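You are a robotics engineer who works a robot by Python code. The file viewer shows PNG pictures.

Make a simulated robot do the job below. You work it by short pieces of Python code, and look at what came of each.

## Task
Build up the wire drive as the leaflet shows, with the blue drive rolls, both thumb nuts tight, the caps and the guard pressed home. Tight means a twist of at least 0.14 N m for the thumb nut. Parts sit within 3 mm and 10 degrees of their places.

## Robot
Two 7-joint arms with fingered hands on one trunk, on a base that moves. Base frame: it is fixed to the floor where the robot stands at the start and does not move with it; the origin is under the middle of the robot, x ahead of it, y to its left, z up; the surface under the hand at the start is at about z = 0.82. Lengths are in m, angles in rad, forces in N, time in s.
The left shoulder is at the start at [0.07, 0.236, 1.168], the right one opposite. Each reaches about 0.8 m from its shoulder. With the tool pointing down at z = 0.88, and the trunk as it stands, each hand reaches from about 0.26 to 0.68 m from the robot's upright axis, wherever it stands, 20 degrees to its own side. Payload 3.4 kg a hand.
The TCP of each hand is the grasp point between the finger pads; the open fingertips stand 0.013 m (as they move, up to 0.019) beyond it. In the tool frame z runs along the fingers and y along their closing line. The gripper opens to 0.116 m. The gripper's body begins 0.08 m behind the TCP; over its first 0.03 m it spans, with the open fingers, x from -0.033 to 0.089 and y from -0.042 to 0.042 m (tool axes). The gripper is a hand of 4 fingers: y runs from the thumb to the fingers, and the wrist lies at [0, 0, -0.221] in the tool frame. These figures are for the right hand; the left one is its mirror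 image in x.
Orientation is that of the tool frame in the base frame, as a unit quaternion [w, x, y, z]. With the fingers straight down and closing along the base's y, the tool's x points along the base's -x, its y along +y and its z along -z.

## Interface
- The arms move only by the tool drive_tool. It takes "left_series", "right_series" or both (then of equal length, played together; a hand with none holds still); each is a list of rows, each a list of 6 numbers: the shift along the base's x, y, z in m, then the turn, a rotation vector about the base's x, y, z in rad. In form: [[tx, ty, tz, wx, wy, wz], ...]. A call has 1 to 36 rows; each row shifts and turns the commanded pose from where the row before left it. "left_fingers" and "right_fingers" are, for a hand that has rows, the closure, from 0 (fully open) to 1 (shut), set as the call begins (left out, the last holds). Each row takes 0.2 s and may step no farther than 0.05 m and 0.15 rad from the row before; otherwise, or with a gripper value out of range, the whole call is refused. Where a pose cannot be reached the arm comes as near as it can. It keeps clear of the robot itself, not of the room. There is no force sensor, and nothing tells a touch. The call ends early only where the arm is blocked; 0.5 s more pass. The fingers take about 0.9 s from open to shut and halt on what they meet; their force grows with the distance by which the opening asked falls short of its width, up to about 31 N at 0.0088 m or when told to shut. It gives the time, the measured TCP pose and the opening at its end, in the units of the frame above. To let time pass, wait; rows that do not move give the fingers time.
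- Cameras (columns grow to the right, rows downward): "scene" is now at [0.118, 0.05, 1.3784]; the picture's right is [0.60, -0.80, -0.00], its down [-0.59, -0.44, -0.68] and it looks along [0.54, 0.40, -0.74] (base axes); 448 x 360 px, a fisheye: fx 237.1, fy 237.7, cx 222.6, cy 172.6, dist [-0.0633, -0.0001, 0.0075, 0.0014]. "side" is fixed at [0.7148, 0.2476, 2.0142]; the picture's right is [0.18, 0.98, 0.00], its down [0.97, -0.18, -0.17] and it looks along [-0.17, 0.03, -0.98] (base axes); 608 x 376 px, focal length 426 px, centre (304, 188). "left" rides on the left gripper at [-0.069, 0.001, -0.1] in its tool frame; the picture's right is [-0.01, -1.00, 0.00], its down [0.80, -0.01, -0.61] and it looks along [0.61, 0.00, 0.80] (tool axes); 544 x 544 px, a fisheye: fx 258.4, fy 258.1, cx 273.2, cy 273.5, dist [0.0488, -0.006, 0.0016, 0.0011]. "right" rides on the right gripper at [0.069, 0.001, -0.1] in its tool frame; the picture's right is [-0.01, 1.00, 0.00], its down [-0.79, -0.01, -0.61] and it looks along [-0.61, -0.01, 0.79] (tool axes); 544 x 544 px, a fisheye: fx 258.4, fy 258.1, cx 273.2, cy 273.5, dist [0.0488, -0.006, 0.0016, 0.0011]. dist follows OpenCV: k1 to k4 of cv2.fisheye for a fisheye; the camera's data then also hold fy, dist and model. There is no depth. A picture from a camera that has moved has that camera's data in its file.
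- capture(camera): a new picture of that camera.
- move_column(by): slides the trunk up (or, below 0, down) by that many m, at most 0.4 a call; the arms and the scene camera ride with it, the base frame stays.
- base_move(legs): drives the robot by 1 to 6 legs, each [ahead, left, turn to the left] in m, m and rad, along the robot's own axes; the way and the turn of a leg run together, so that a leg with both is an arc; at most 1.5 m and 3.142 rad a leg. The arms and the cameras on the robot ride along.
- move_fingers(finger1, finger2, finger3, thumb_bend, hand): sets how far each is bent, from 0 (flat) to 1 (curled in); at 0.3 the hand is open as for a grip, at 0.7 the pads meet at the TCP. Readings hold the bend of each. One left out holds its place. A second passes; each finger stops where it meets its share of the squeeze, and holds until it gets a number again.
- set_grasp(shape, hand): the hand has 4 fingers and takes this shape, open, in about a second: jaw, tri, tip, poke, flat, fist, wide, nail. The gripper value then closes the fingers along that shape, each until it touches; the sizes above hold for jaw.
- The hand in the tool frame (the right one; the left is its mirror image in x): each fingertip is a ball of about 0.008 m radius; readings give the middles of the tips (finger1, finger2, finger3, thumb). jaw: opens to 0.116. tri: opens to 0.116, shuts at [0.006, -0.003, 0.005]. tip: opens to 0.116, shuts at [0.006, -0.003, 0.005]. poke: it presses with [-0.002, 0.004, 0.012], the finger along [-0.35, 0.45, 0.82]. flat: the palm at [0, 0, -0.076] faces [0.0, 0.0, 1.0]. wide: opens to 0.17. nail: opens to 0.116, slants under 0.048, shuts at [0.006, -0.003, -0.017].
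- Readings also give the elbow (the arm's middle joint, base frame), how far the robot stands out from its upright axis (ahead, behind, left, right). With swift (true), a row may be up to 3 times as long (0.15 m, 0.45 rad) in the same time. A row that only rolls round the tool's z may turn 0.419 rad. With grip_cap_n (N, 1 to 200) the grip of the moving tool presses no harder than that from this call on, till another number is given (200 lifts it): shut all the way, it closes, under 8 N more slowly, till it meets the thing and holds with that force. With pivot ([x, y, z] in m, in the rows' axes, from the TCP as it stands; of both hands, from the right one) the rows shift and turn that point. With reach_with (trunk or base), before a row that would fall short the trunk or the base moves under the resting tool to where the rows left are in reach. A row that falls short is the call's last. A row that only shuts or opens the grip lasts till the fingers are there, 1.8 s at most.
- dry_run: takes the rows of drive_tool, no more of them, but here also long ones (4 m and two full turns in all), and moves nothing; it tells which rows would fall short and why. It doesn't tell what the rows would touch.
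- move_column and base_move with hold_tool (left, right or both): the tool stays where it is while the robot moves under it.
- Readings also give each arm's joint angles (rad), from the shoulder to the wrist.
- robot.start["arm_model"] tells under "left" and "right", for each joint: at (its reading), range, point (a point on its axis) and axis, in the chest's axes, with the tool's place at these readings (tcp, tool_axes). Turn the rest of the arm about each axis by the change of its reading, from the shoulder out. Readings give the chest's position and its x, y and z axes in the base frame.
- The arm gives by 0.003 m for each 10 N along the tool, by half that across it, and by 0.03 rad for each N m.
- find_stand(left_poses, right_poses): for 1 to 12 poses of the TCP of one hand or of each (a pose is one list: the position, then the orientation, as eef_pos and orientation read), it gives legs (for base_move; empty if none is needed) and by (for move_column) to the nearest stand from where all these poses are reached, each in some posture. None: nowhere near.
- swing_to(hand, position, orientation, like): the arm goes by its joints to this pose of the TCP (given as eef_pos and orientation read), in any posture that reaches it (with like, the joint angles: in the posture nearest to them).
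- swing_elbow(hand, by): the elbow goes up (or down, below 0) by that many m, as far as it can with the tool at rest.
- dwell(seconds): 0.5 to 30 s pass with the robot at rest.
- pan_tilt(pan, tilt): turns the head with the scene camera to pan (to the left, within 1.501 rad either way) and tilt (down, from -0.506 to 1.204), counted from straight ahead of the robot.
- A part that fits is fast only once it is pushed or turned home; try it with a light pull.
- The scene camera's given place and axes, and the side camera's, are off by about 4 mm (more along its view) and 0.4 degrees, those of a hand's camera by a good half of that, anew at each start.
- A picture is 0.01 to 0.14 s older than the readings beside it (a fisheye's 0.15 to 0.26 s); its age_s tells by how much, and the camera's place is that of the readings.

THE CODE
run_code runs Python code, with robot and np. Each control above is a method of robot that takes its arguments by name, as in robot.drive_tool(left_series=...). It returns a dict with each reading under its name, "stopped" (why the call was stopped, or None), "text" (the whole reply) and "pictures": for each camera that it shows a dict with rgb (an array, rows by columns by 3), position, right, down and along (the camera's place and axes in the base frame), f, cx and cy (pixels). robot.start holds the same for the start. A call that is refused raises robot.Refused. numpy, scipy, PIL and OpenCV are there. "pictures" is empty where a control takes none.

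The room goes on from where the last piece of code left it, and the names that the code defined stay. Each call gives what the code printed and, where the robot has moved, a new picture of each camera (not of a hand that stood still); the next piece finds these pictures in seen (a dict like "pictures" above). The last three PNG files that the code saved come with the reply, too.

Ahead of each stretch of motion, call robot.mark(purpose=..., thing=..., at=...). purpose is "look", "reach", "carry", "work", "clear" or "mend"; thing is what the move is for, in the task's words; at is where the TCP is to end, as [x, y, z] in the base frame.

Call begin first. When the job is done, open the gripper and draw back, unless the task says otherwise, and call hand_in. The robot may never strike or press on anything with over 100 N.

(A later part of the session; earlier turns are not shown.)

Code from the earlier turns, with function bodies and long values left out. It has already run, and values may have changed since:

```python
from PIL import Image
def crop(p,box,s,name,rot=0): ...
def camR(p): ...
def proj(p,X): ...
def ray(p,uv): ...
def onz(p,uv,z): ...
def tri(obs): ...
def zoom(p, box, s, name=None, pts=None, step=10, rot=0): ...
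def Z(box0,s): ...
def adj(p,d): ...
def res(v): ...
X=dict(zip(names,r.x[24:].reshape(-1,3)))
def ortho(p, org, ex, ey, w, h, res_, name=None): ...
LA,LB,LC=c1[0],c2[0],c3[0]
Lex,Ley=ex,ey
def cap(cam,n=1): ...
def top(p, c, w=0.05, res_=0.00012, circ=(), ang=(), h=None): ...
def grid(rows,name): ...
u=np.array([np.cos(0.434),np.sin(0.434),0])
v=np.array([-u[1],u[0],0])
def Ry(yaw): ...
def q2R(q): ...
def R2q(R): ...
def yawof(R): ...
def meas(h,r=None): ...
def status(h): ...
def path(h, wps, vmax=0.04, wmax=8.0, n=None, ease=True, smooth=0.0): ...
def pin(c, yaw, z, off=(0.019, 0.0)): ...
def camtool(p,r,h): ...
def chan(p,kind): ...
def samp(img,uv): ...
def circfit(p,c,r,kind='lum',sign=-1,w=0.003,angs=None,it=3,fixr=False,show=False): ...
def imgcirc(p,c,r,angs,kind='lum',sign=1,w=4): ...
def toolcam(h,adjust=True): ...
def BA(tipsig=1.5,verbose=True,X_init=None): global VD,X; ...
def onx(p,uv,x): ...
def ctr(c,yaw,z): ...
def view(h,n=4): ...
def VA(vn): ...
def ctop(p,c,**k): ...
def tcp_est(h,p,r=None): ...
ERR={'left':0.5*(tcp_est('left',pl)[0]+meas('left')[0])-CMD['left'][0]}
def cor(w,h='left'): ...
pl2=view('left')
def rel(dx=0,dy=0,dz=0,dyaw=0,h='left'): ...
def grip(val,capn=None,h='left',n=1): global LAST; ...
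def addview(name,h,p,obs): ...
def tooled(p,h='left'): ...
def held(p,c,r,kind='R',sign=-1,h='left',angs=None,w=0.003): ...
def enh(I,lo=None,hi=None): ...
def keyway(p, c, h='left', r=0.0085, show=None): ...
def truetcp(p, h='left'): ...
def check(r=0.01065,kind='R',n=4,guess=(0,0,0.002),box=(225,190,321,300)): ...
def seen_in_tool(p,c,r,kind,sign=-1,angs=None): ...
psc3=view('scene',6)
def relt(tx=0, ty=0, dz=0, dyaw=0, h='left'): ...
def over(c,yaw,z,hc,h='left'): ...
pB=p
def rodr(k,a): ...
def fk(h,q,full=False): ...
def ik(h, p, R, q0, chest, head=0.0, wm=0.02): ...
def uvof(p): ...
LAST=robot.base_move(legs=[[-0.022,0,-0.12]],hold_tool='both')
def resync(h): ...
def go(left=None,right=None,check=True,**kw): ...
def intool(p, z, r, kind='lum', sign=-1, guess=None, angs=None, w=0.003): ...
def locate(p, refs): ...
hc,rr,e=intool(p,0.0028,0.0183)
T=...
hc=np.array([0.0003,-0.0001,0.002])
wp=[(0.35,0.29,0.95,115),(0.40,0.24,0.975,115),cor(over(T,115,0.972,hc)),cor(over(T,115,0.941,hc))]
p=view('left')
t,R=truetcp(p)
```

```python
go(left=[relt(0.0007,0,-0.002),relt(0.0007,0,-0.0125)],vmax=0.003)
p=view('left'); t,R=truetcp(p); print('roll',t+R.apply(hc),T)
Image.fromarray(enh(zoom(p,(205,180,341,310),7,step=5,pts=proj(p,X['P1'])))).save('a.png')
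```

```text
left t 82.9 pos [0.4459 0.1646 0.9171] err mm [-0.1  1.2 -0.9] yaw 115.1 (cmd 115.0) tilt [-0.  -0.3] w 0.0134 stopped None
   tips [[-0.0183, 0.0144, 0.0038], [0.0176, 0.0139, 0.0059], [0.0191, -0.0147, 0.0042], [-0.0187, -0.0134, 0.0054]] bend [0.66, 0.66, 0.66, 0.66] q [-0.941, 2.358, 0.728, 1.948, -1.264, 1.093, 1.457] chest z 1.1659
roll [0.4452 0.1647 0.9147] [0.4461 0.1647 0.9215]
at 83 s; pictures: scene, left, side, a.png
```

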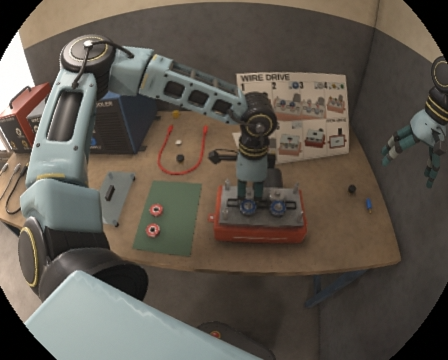

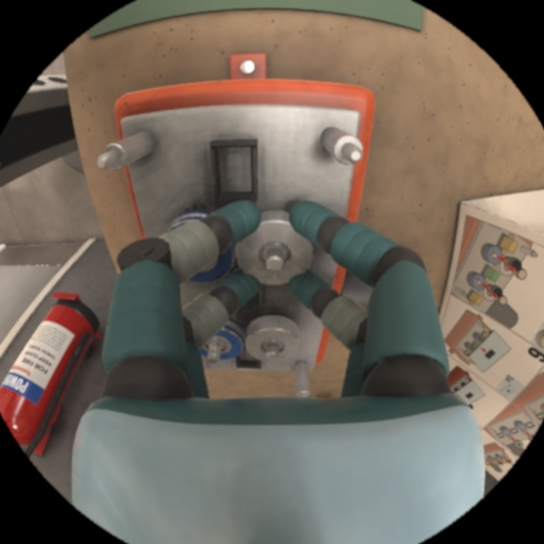

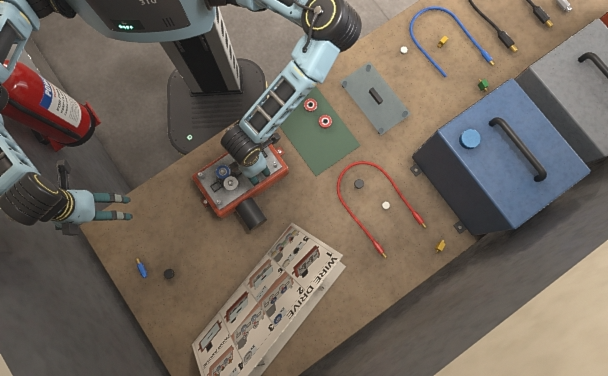

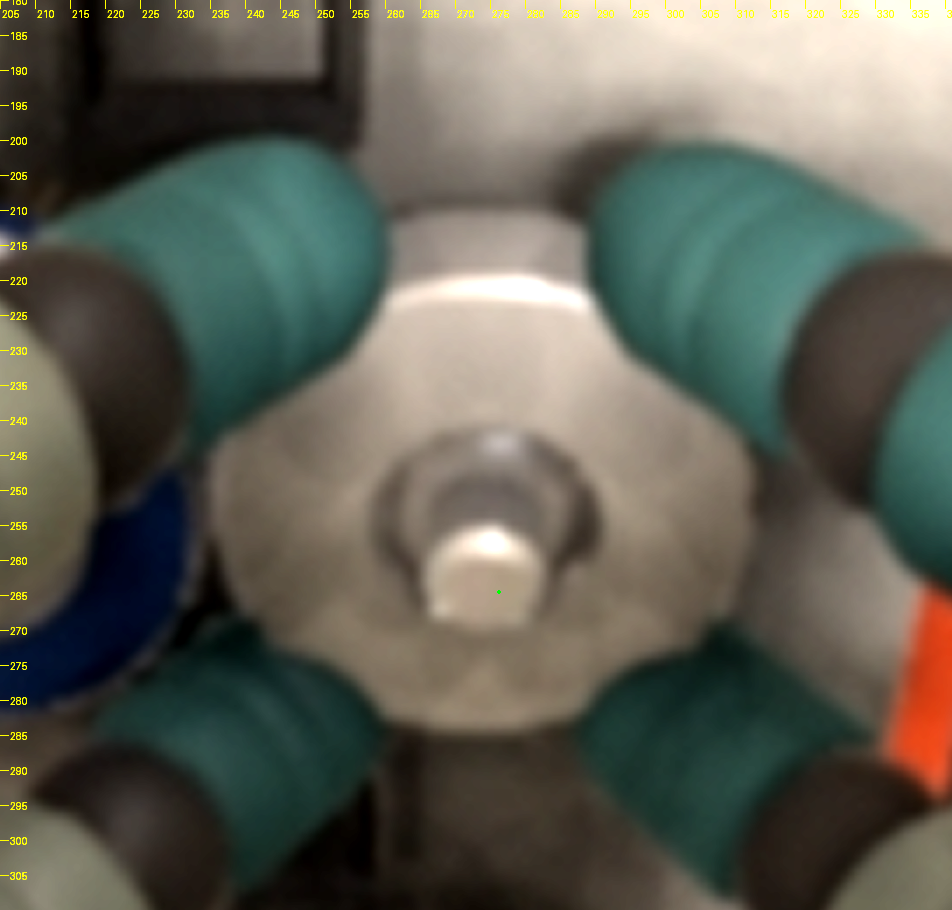

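```python
robot.mark(purpose='clear',thing='white pressure roll',at=[0.44,0.175,0.975])
grip(0.81)
go(left=[rel(0,0,0.02),rel(-0.005,0.012,0.058)],vmax=0.015)
pD=view('left',6)
zoom(pD,(150,80,400,330),5,'a.png',pts=proj(pD,np.array([X[n] for n in ('S1','S2','P1','P2','G1','G2','G3','postFL','postBL')])))
sd=view('side',10); sc=view('scene',10)
GY={'yA':np.array([0.1462,0.7823,0.835]),'gr':np.array([0.2995,0.8685,0.835]),'yB':np.array([0.7384,0.6297,0.835])}
def closeup(p,c,half=14,s=14):
    uv=proj(p,c); return np.asarray(zoom(p,(uv[0]-half,uv[1]-half,uv[0]+half+1e-6,uv[1]+half+1e-6),s,step=10))[:2*half*s,:2*half*s]
grid([[closeup(sd,c) for c in GY.values()],[closeup(sc,c) for c in GY.values()],[closeup(pl2,GY['yA']),closeup(VA('l0'),GY['gr']),closeup(VA('r0'),GY['yB'])]],'b.png')
ortho(pB,LA+Lex*0.07+Ley*0.07,Lex,Ley,0.14,0.13,0.00012,'c.png')
```

```text
left t 84.4 pos [0.4468 0.1633 0.9167] err mm [ 0.8 -0.1 -1.3] yaw 115.1 (cmd 115.0) tilt [-0.  -0.3] w 0.0211 stopped None
   tips [[-0.0199, 0.0182, 0.0037], [0.0188, 0.0184, 0.0035], [0.0186, -0.0164, 0.004], [-0.0189, -0.0194, 0.0043]] bend [0.64, 0.63, 0.64, 0.63] q [-0.939, 2.356, 0.728, 1.946, -1.264, 1.094, 1.456] chest z 1.1659
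left t 86.3 pos [0.4412 0.1782 0.9754] err mm [ 0.2  2.8 -0.6] yaw 114.9 (cmd 115.0) tilt [ 0.  -0.2] w 0.0214 stopped None
   tips [[-0.0196, 0.0185, 0.0049], [0.0189, 0.0187, 0.0049], [0.0189, -0.0186, 0.0034], [-0.0189, -0.0194, 0.0043]] bend [0.62, 0.62, 0.63, 0.63] q [-0.803, 2.272, 0.761, 1.979, -1.192, 1.241, 1.407] chest z 1.1662
at 86 s; pictures: scene, left, side, a.png, b.png, c.png
```

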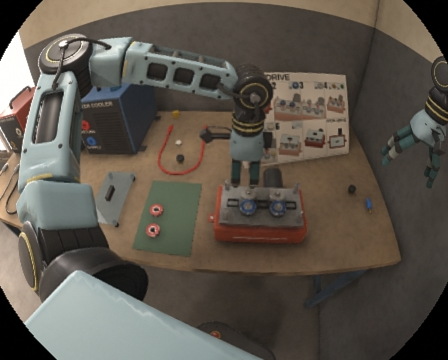

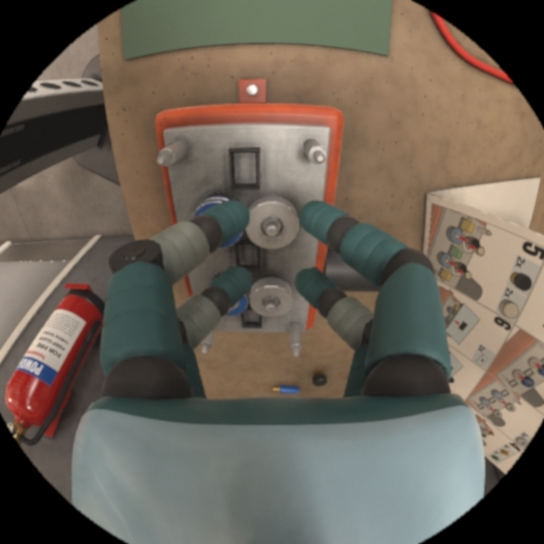

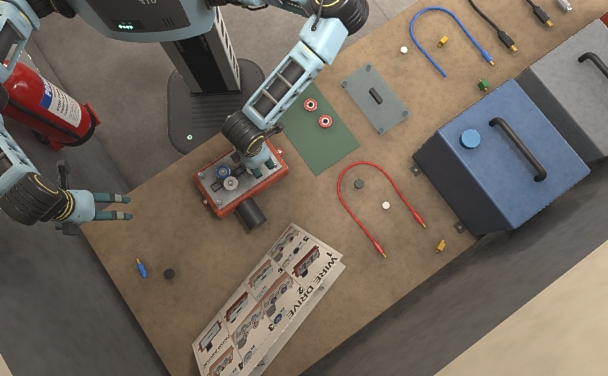

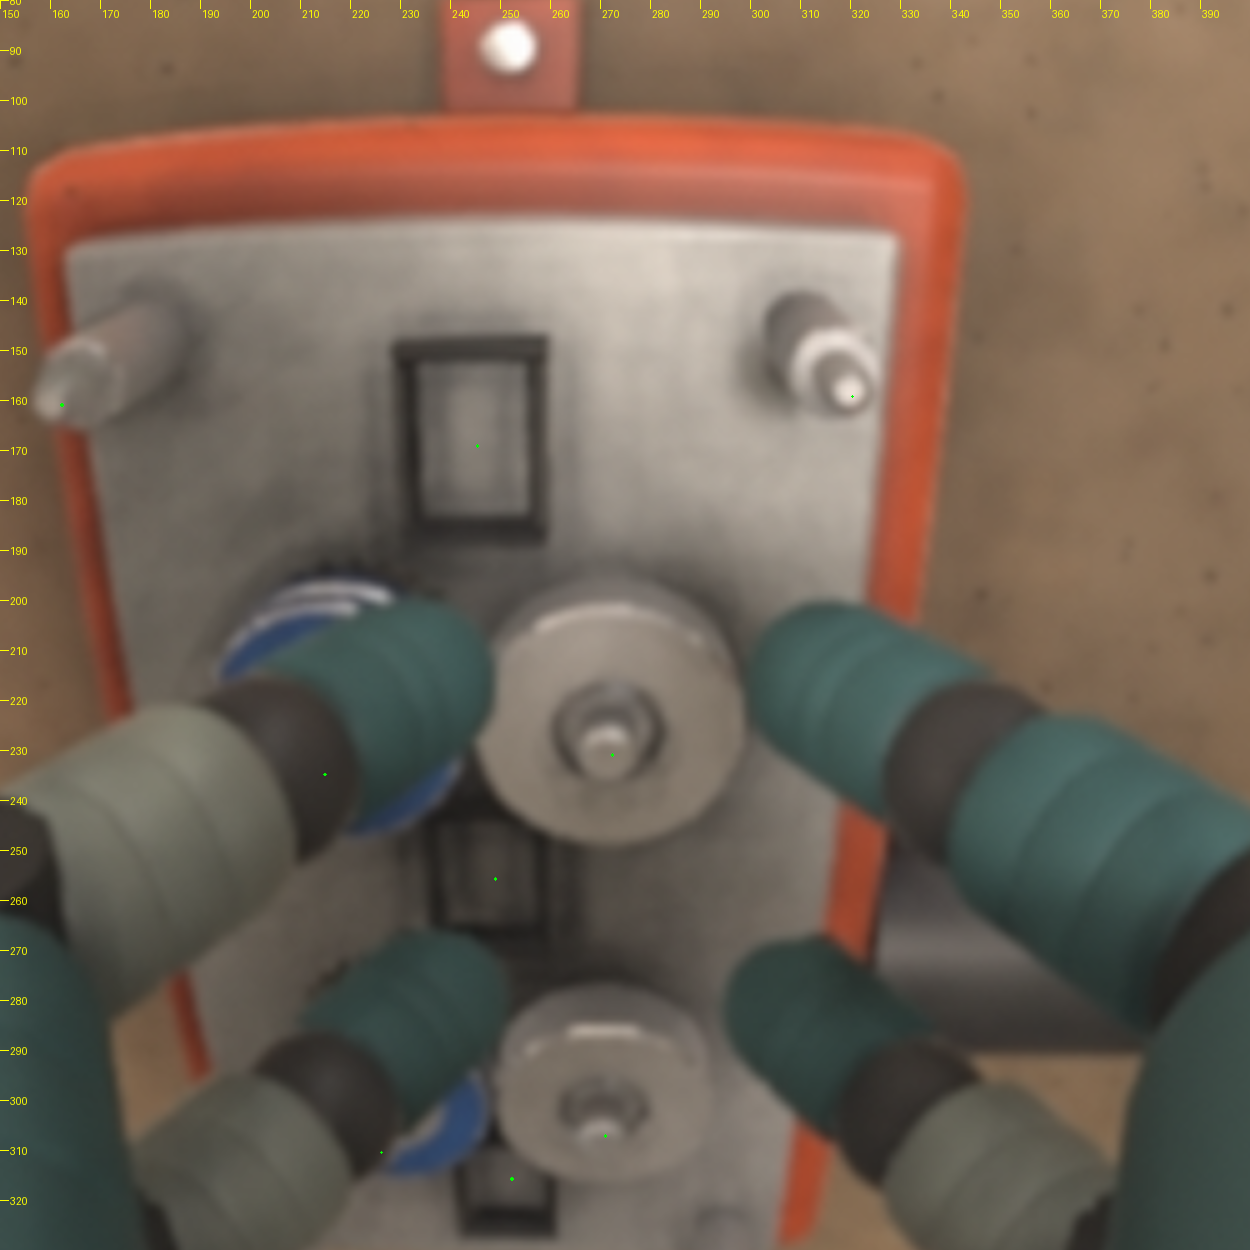

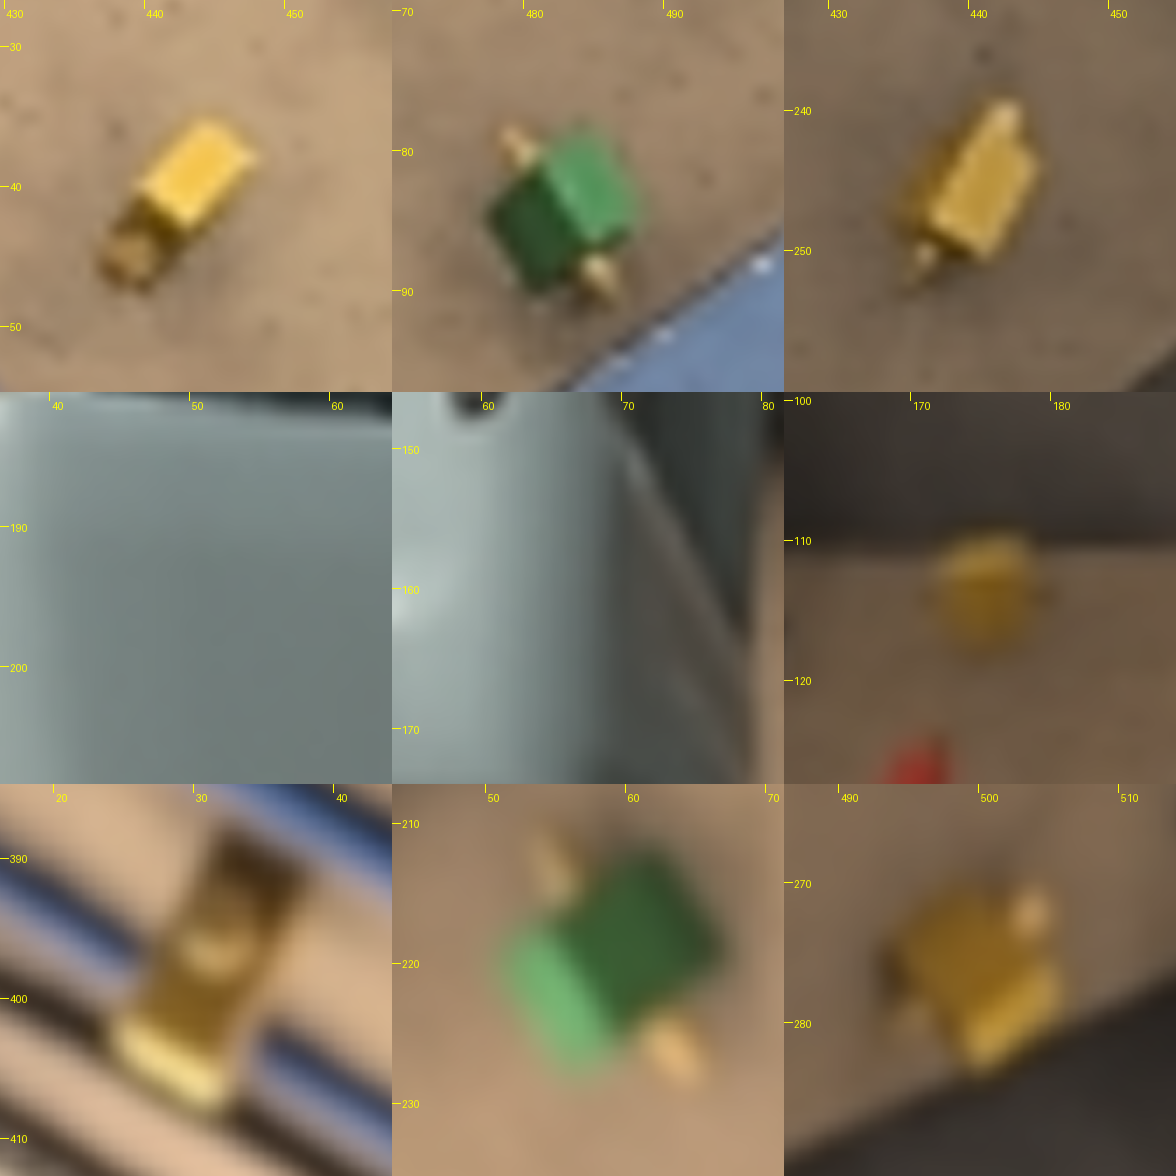

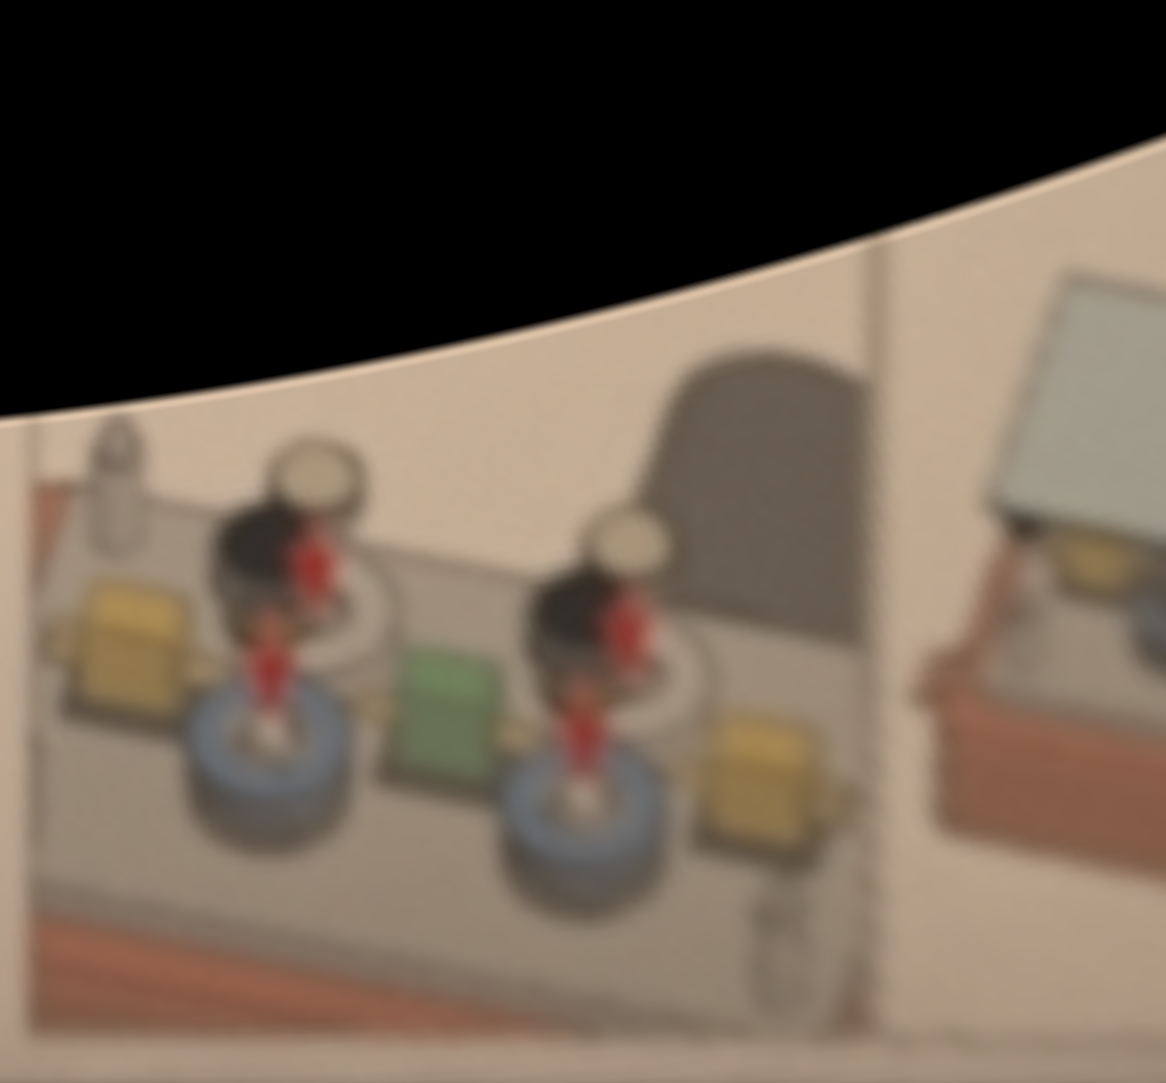

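```python
def tv(p,c,w,h,res_): return ortho(p,c,-v,u,w,h,res_)
def UV(a,b,z): return a*u+b*v+np.array([0,0,z])
print({k:uvof(c) for k,c in GY.items()})
zoom(sd,(400,180,560,300),8,'a.png')
zoom(VA('sc0'),(20,50,250,190),6,'b.png')
zoom(sd,(440,20,608,160),8,'c.png')
```

```text
{'yA': array([0.4616, 0.6483]), 'gr': array([0.6369, 0.662 ]), 'yB': array([0.9347, 0.2608])}
at 86 s; pictures: a.png, b.png, c.png
```

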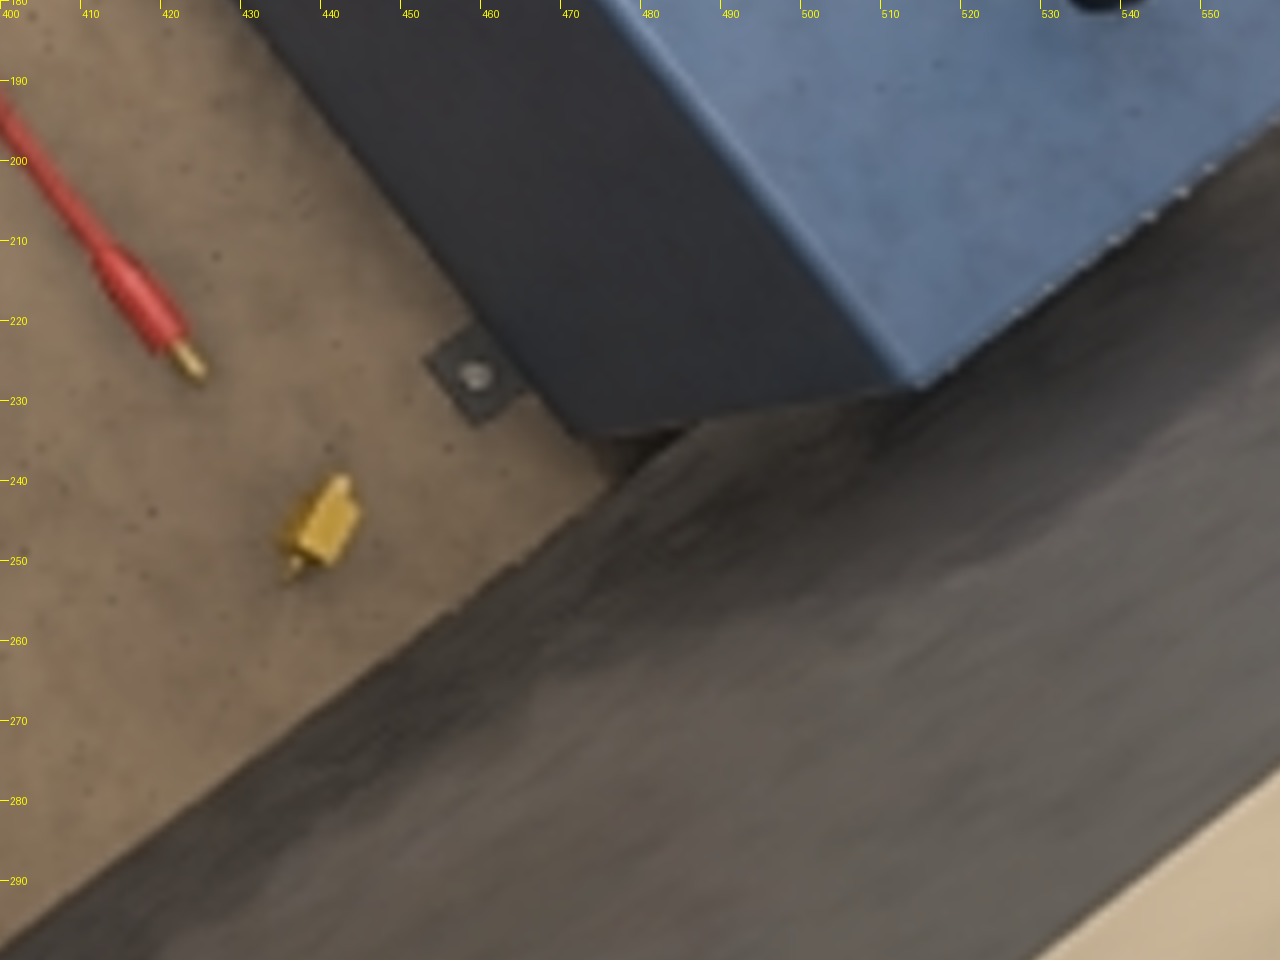

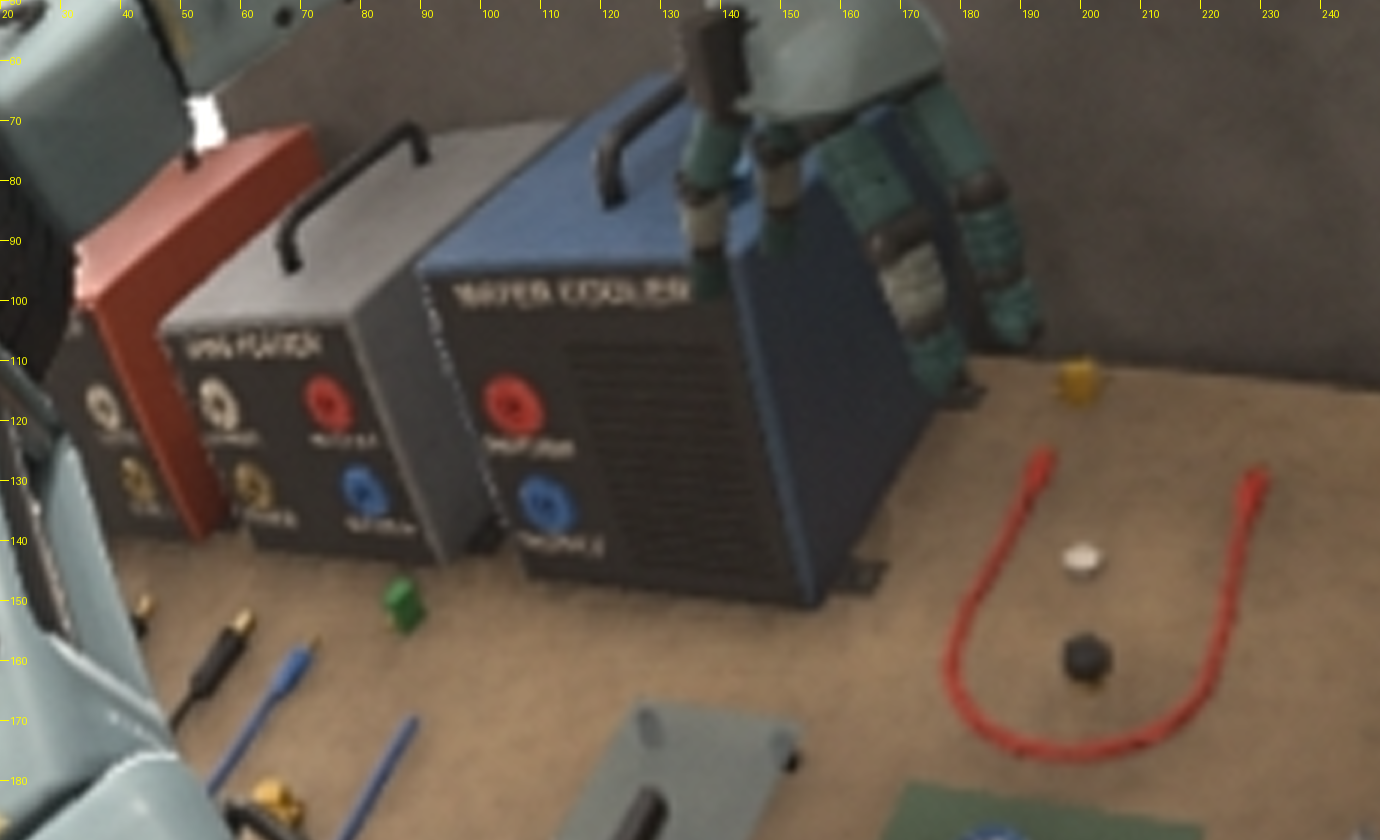

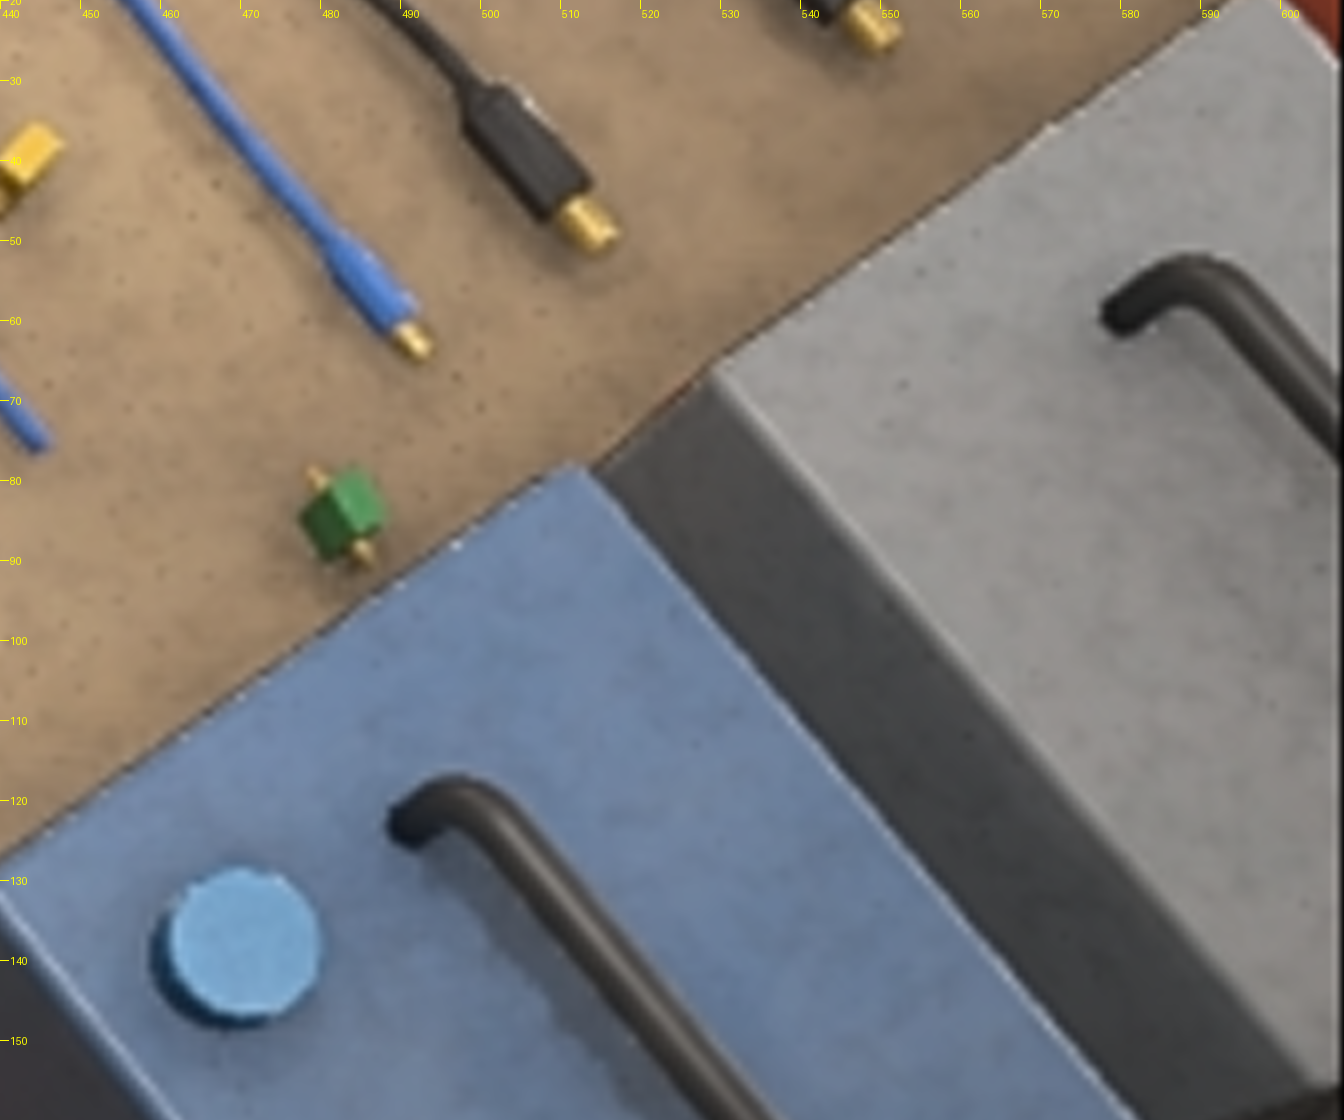

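```python
SD=VA('sd'); S0=VA('sc0'); za=Z((400,180),8); zb=Z((20,50),6); zc=Z((440,20),8)
def pr_(nm,q): print(nm,np.round(q,4),'uv',np.round(uvof(q),4))
for px in ((0,950),(400,648),(610,485)): pr_('back edge',onz(SD,za(*px),0.82))
pr_('cooler back bottom',onz(SD,za(585,437),0.82)); pr_('cooler back top',onz(SD,za(918,390),1.057))
pr_('cooler FL top',tri([(SD,zc(578,465)),(S0,zb(420,268))])[0]); pr_('grey FR top',tri([(SD,zc(715,368)),(S0,zb(352,320))])[0])
pr_('cooler FR bot',onz(S0,zb(815,605),0.82)); pr_('cooler FL bot',onz(S0,zb(528,575),0.82)); pr_('grey FR bot',onz(S0,zb(440,562),0.82))
# wall: the paint line seen from the side and scene cameras
for z in (1.2,1.25,1.3): pr_('paint line',onz(SD,za(1150,865),z))
zoom(psc3,(60,0,448,130),4,'a.png')
for k,uvs in (('yA',[(440.0,40.0),(444.5,35.3),(448.0,38),(443.2,42.7)]),('gr',[(481.4,80.6),(484.6,78.4),(488.4,84.8),(485.2,86.8)]),('yB',[(437.3,248.3),(441.3,241.3),(445,243.8),(441,250.6)])):
    q=onz(SD,np.array(uvs),0.848); print(k,q.mean(0),[ (round(np.linalg.norm(q[i]-q[i-1])*1e3,1),round(np.degrees(np.arctan2(*(q[i]-q[i-1])[1::-1])))) for i in range(4)])
grid([[top(sd,np.r_[c[:2],0.848],w=0.07,res_=0.00014) for c in GY.values()]],'b.png')
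```

```text
back edge [0.8569 0.4917 0.82  ] uv [0.9842 0.0858]
back edge [0.7831 0.6499 0.82  ] uv [0.9838 0.2604]
back edge [0.742  0.7353 0.82  ] uv [0.9824 0.3552]
cooler back bottom [0.7242 0.7309 0.82  ] uv [0.9644 0.3586]
cooler back top [0.7267 0.7305 1.057 ] uv [0.9665 0.3572]
cooler FL top [0.3814 0.8149 1.065 ] uv [0.6887 0.579 ]
grey FR top [0.3474 0.8839 1.0327] uv [0.6869 0.6559]
cooler FR bot [0.4811 0.6205 0.82  ] uv [0.6974 0.3607]
cooler FL bot [0.3853 0.8207 0.82  ] uv [0.6947 0.5826]
grey FR bot [0.352  0.9006 0.82  ] uv [0.6981 0.6691]
paint line [0.8418 0.6823 1.2   ] uv [1.0506 0.2651]
paint line [0.834  0.6557 1.25  ] uv [1.0324 0.2442]
paint line [0.8263 0.629  1.3   ] uv [1.0142 0.2233]
yA [0.1475 0.7786 0.848 ] [(np.float64(12.5), -144), (np.float64(20.7), 126), (np.float64(13.2), 38), (np.float64(21.3), -55)]
gr [0.3027 0.8632 0.848 ] [(np.float64(21.4), -164), (np.float64(12.0), 114), (np.float64(22.0), 15), (np.float64(11.6), -68)]
yB [0.7381 0.6265 0.848 ] [(np.float64(11.5), -133), (np.float64(22.3), 137), (np.float64(11.8), 45), (np.float64(21.8), -44)]
at 86 s; pictures: a.png, b.png
```

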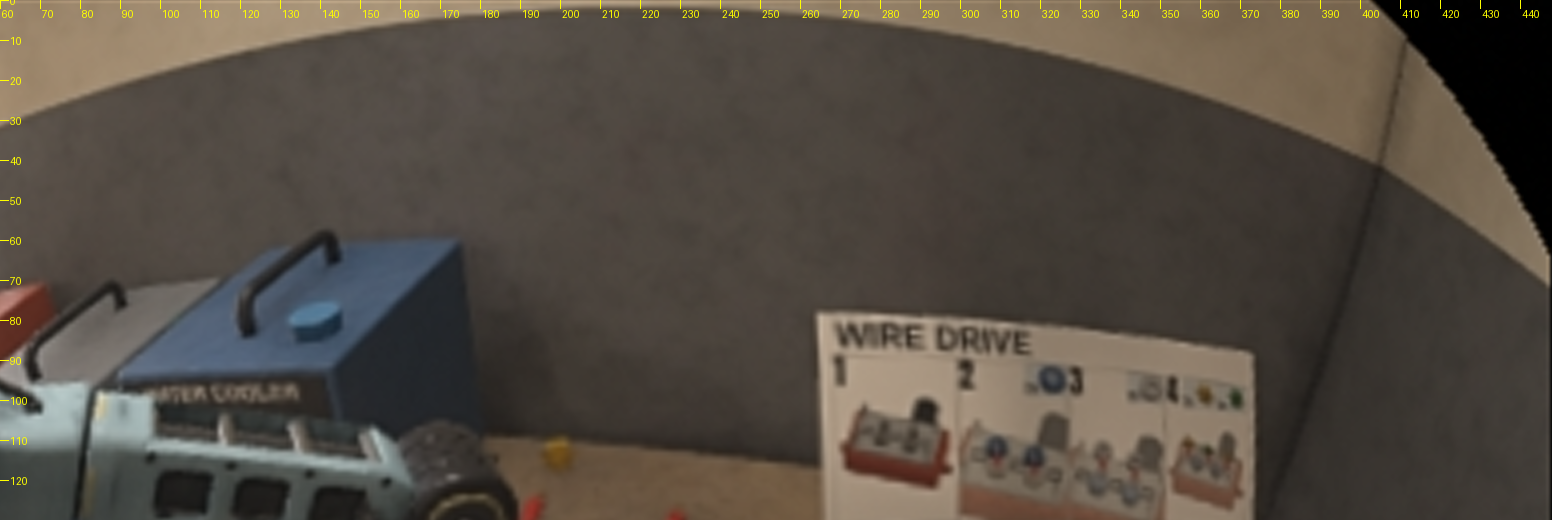

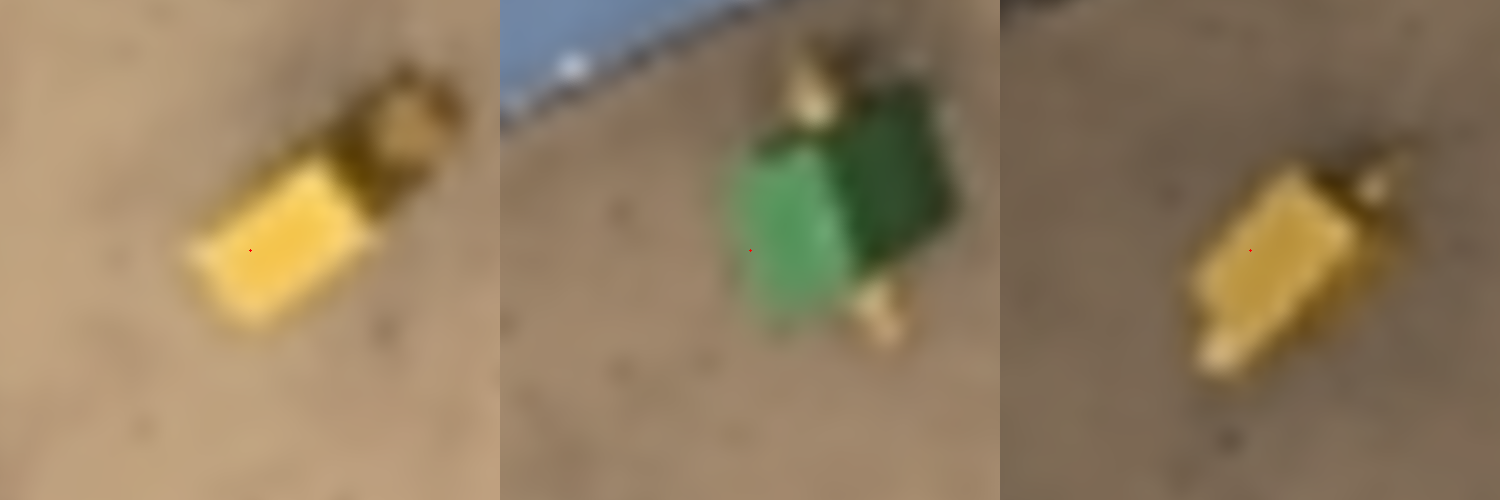

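```python
d1=ray(SD,za(1150,865)); o1=SD['position']; d2_=ray(psc3,(60+800/4,11/4)); o2=psc3['position']
A_=np.array([[d1@u,-d2_@u],[d1[2],-d2_[2]]]); s_=np.linalg.solve(A_,[(o2-o1)@u,(o2-o1)[2]]); print('wall',(o1+s_[0]*d1)@u,(o1+s_[0]*d1)[2])
GT={'yA':(np.array([0.1475,0.7786,0.848]),125.5),'gr':(np.array([0.3027,0.8632,0.848]),195.5),'yB':(np.array([0.7381,0.6265,0.848]),-43.5)}
NEAR=np.array([-0.019,0,0]); FAR=np.array([0.019,0,0])
setX=[('gr',over(GT['gr'][0],195.5,0.847,FAR)),('grhi',over(GT['gr'][0],195.5,0.93,FAR)),('yA',over(GT['yA'][0],125.5,0.847,NEAR)),('G2',over(X['G2'],115,0.92,FAR)),('G3',over(X['G3'],115,0.92,NEAR)),('G3hi',over(X['G3'],115,0.98,NEAR))]
def evalstand(u0,v0,hd,S,dz=0,h='left',q0=None,show=False):
    c=UV(u0,v0,1.167+dz); q=np.array([-0.8,2.2,0.7,1.9,-1.3,1.2,1.4]) if q0 is None else q0; out=[]
    for nm,w in S:
        qq,e,m,el=ik(h,w[:3],Ry(w[3]),q,c,hd); out.append((nm,e,m.min(),m.argmin()+1,qq,el))
    if show:
        for o in out: print('   ',o[0],'err %.3f margin %.2f j%d'%o[1:4],np.round(o[4],2),'elbow uv',np.round(uvof(o[5]),2),round(o[5][2],2))
    return min(o[2]-20*o[1] for o in out)
print('now',uvof(LAST['chest position']))
best=[]
for hd in (-0.25,-0.4,-0.55):
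    for u0 in (0.0,0.04,0.08):
        for v0 in (0.12,0.16,0.2):
            best.append((evalstand(u0,v0,hd,setX),u0,v0,hd))
best.sort(reverse=True); print(np.round(best[:10],2))
evalstand(*best[0][1:],setX,show=True)
```

```text
wall 1.0140395313048467 1.3003547189332436
now [-0.0174  0.0079]
[[ 0.05  0.08  0.12 -0.55]
 [ 0.    0.    0.16 -0.55]
 [-0.01  0.04  0.16 -0.55]
 [-0.02  0.04  0.12 -0.55]
 [-0.1   0.08  0.16 -0.55]
 [-0.25  0.    0.12 -0.4 ]
 [-0.27  0.    0.12 -0.55]
 [-0.28  0.04  0.12 -0.4 ]
 [-0.34  0.    0.2  -0.55]
 [-0.37  0.08  0.12 -0.4 ]]
    gr err 0.000 margin 0.38 j1 [-0.77  1.46 -2.06  0.64  1.36  1.32  0.12] elbow uv [0.51 0.38] 1.14
    grhi err 0.000 margin 0.08 j1 [-1.07  0.83  1.99  0.76 -2.4   1.81  0.66] elbow uv [0.41 0.44] 1.1
    yA err 0.000 margin 0.49 j1 [-0.67  1.69 -2.07  1.46 -1.72 -1.18  1.4 ] elbow uv [0.54 0.35] 1.18
    G2 err 0.000 margin 0.21 j4 [-0.73  2.24  0.57  2.3  -1.37  1.05  2.08] elbow uv [0.56 0.19] 1.29
    G3 err 0.000 margin 0.05 j2 [-1.05  2.51  0.87  1.88 -1.25  1.11  2.01] elbow uv [0.55 0.1 ] 1.27
    G3hi err 0.000 margin 0.09 j2 [-0.95  2.48  0.94  1.88 -1.16  1.24  1.98] elbow uv [0.55 0.11] 1.29
at 86 s; pictures: none, as the robot has not moved
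```

```python
def evalstand(u0,v0,hd,S,dz=0,h='left',q0=None,show=False):
    c=UV(u0,v0,1.167+dz); out=[]
    for nm,w in S:
        seeds=([-0.8,2.2,0.7,1.9,-1.3,1.2,1.4],[-0.5,1.3,0.4,1.0,-1.5,1.4,0.5]) if h=='left' else ([1.85,0.5,-1.5,1.3,1.75,-1.8,-0.8],)
        r=[ik(h,w[:3],Ry(w[3]),np.array(q),c,hd) for q in seeds]; r=[a for a in r if a[0][2]*(1 if h=='left' else -1)>-0.5 and a[0][5]*(1 if h=='left' else -1)>0] or r
        qq,e,m,el=max(r,key=lambda a:a[2].min()-20*a[1]); out.append((nm,e,m.min(),m.argmin()+1,qq,el))
    if show:
        for o in out: print('   ',o[0],'err %.3f margin %.2f j%d'%o[1:4],np.round(o[4],2),'elbow uv',np.round(uvof(o[5]),2),round(o[5][2],2))
    return min(o[2]-20*o[1] for o in out)
best=[]
for hd in (-0.5,-0.6,-0.7):
    for u0 in (0.04,0.07,0.10):
        for v0 in (0.12,0.15,0.18):
            best.append((evalstand(u0,v0,hd,setX),u0,v0,hd))
best.sort(reverse=True); print(np.round(best[:10],2))
evalstand(*best[0][1:],setX,show=True)
setY=[('yB',over(GT['yB'][0],-43.5,0.847,NEAR)),('yBhi',over(GT['yB'][0],-43.5,0.93,NEAR))]
for u0 in (0.12,0.14,0.16,0.18): print(u0); evalstand(u0,0.15,-0.6,setY,show=True)
```

```text
[[ 0.06  0.07  0.18 -0.7 ]
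 [ 0.04  0.1   0.12 -0.6 ]
 [ 0.03  0.04  0.12 -0.5 ]
 [ 0.01  0.1   0.15 -0.7 ]
 [-0.    0.07  0.15 -0.7 ]
 [-0.    0.07  0.12 -0.6 ]
 [-0.02  0.1   0.12 -0.7 ]
 [-0.05  0.04  0.15 -0.6 ]
 [-0.07  0.04  0.15 -0.7 ]
 [-0.11  0.04  0.12 -0.6 ]]
    gr err 0.000 margin 0.16 j1 [-0.99  0.58  1.84  0.88 -2.33  1.67  0.75] elbow uv [0.39 0.46] 1.06
    grhi err 0.000 margin 0.06 j1 [-1.09  0.62  2.    0.97 -2.33  1.86  0.77] elbow uv [0.39 0.47] 1.08
    yA err 0.000 margin 0.19 j1 [-0.97 -0.03  1.85  1.58 -2.19  1.79 -0.42] elbow uv [0.23 0.44] 1.02
    G2 err 0.000 margin 0.30 j4 [-0.69  2.19  0.48  2.22 -1.34  1.06  2.07] elbow uv [0.56 0.19] 1.28
    G3 err 0.000 margin 0.10 j2 [-1.02  2.47  0.78  1.77 -1.2   1.1   1.97] elbow uv [0.54 0.1 ] 1.27
    G3hi err 0.000 margin 0.13 j2 [-0.92  2.43  0.85  1.77 -1.13  1.25  1.94] elbow uv [0.54 0.12] 1.29
0.12
    yB err 0.008 margin 0.00 j1 [-1.15  1.89  0.    0.62 -0.45  1.09 -2.75] elbow uv [0.62 0.27] 1.18
    yBhi err 0.000 margin 0.16 j1 [-0.99  1.88  0.13  0.49 -0.69  1.36 -2.73] elbow uv [0.62 0.27] 1.19
0.14
    yB err 0.000 margin 0.09 j1 [-1.06  1.82  0.09  0.69 -0.65  1.13 -2.68] elbow uv [0.64 0.28] 1.18
    yBhi err 0.000 margin 0.48 j7 [-0.25  1.69 -0.1   0.79 -1.24  1.41 -2.52] elbow uv [0.63 0.32] 1.19
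0.16
    yB err 0.000 margin 0.56 j7 [-0.44  1.41  0.31  0.91 -1.61  1.39 -2.44] elbow uv [0.63 0.34] 1.13
    yBhi err 0.000 margin 0.35 j6 [-0.54  1.39  0.76  1.   -1.81  1.66 -2.43] elbow uv [0.63 0.35] 1.13
0.18
    yB err 0.000 margin 0.51 j6 [-0.57  1.26  0.64  1.09 -1.82  1.49 -2.38] elbow uv [0.64 0.36] 1.1
    yBhi err 0.000 margin 0.29 j6 [-0.64  1.29  0.93  1.16 -1.89  1.72 -2.37] elbow uv [0.64 0.37] 1.11
at 86 s; pictures: none, as the robot has not moved
```

```python
ERR['left']=np.array([0.0003,0.0018,-0.001])
g,yw=GT['yA']
wp=[(0.33,0.46,0.975,120),cor(over(g,yw,0.93,NEAR)),cor(over(g,yw,0.878,NEAR))]
go(left=wp+[cor(over(g,yw,0.846,NEAR))],dry=True,vmax=0.04,smooth=1.5)
setX2=[s for s in setX if s[0]!='yA']
best=[]
for hd in (-0.45,-0.52,-0.6):
    for u0 in (0.06,0.09,0.12):
        for v0 in (0.07,0.10,0.13):
            best.append((evalstand(u0,v0,hd,setX2),u0,v0,hd))
best.sort(reverse=True); print(np.round(best[:8],2))
evalstand(*best[0][1:],setX2,show=True)
```

```text
21 every row is in reach
left fingertips at the last pose, as now bent (base frame): [[0.132, 0.767, 0.841], [0.154, 0.736, 0.841], [0.185, 0.759, 0.842], [0.162, 0.789, 0.841]]
[[ 0.02  0.06  0.13 -0.6 ]
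 [ 0.    0.06  0.1  -0.45]
 [-0.    0.12  0.1  -0.6 ]
 [-0.01  0.09  0.07 -0.45]
 [-0.02  0.06  0.1  -0.52]
 [-0.02  0.09  0.1  -0.45]
 [-0.02  0.12  0.07 -0.52]
 [-0.05  0.12  0.07 -0.45]]
    gr err 0.000 margin 0.11 j1 [-1.04  0.9   1.83  0.42 -2.32  1.53  0.59] elbow uv [0.43 0.42] 1.1
    grhi err 0.000 margin 0.02 j1 [-1.14  0.88  2.06  0.61 -2.43  1.76  0.63] elbow uv [0.42 0.43] 1.12
    G2 err 0.000 margin 0.24 j4 [-0.66  2.17  0.47  2.28 -1.37  1.07  2.02] elbow uv [0.55 0.2 ] 1.28
    G3 err 0.000 margin 0.11 j2 [-1.01  2.46  0.79  1.86 -1.23  1.1   1.96] elbow uv [0.53 0.1 ] 1.27
    G3hi err 0.000 margin 0.14 j2 [-0.9   2.42  0.86  1.86 -1.14  1.24  1.92] elbow uv [0.53 0.12] 1.29
at 86 s; pictures: scene, side
```

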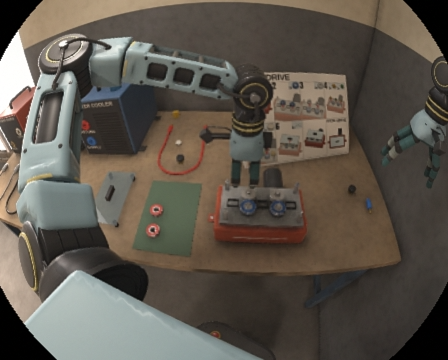

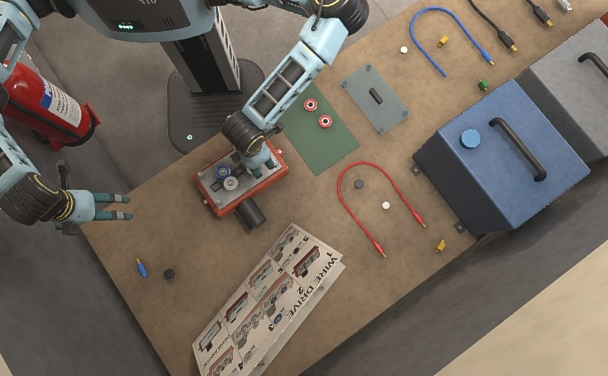

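```python
robot.mark(purpose='reach',thing='yellow wire guide',at=list(over(g,yw,0.847,NEAR)[:3]))
go(left=wp,lf=0.79,vmax=0.04,smooth=1.5)
pG=view('left',6); t,R=truetcp(pG); print(t,LAST['left_elbow'])
zoom(pG,(215,130,335,260),9,'a.png',step=5,pts=proj(pG,g))
```

```text
left t 91.6 pos [0.1591 0.7632 0.8776] err mm [ 0.9  1.9 -1.4] yaw 125.6 (cmd 125.5) tilt [-0.2 -0. ] w 0.0231 stopped None
   tips [[-0.0189, 0.0203, 0.005], [0.0184, 0.0202, 0.0044], [0.0183, -0.0202, 0.0031], [-0.0183, -0.0201, 0.0051]] bend [0.62, 0.61, 0.62, 0.62] q [-0.902, 1.058, 1.323, 0.908, -2.03, 1.642, -0.412] chest z 1.165
[0.1594 0.7626 0.878 ] [0.0243, 0.4902, 1.0893]
at 92 s; pictures: scene, left, side, a.png
```

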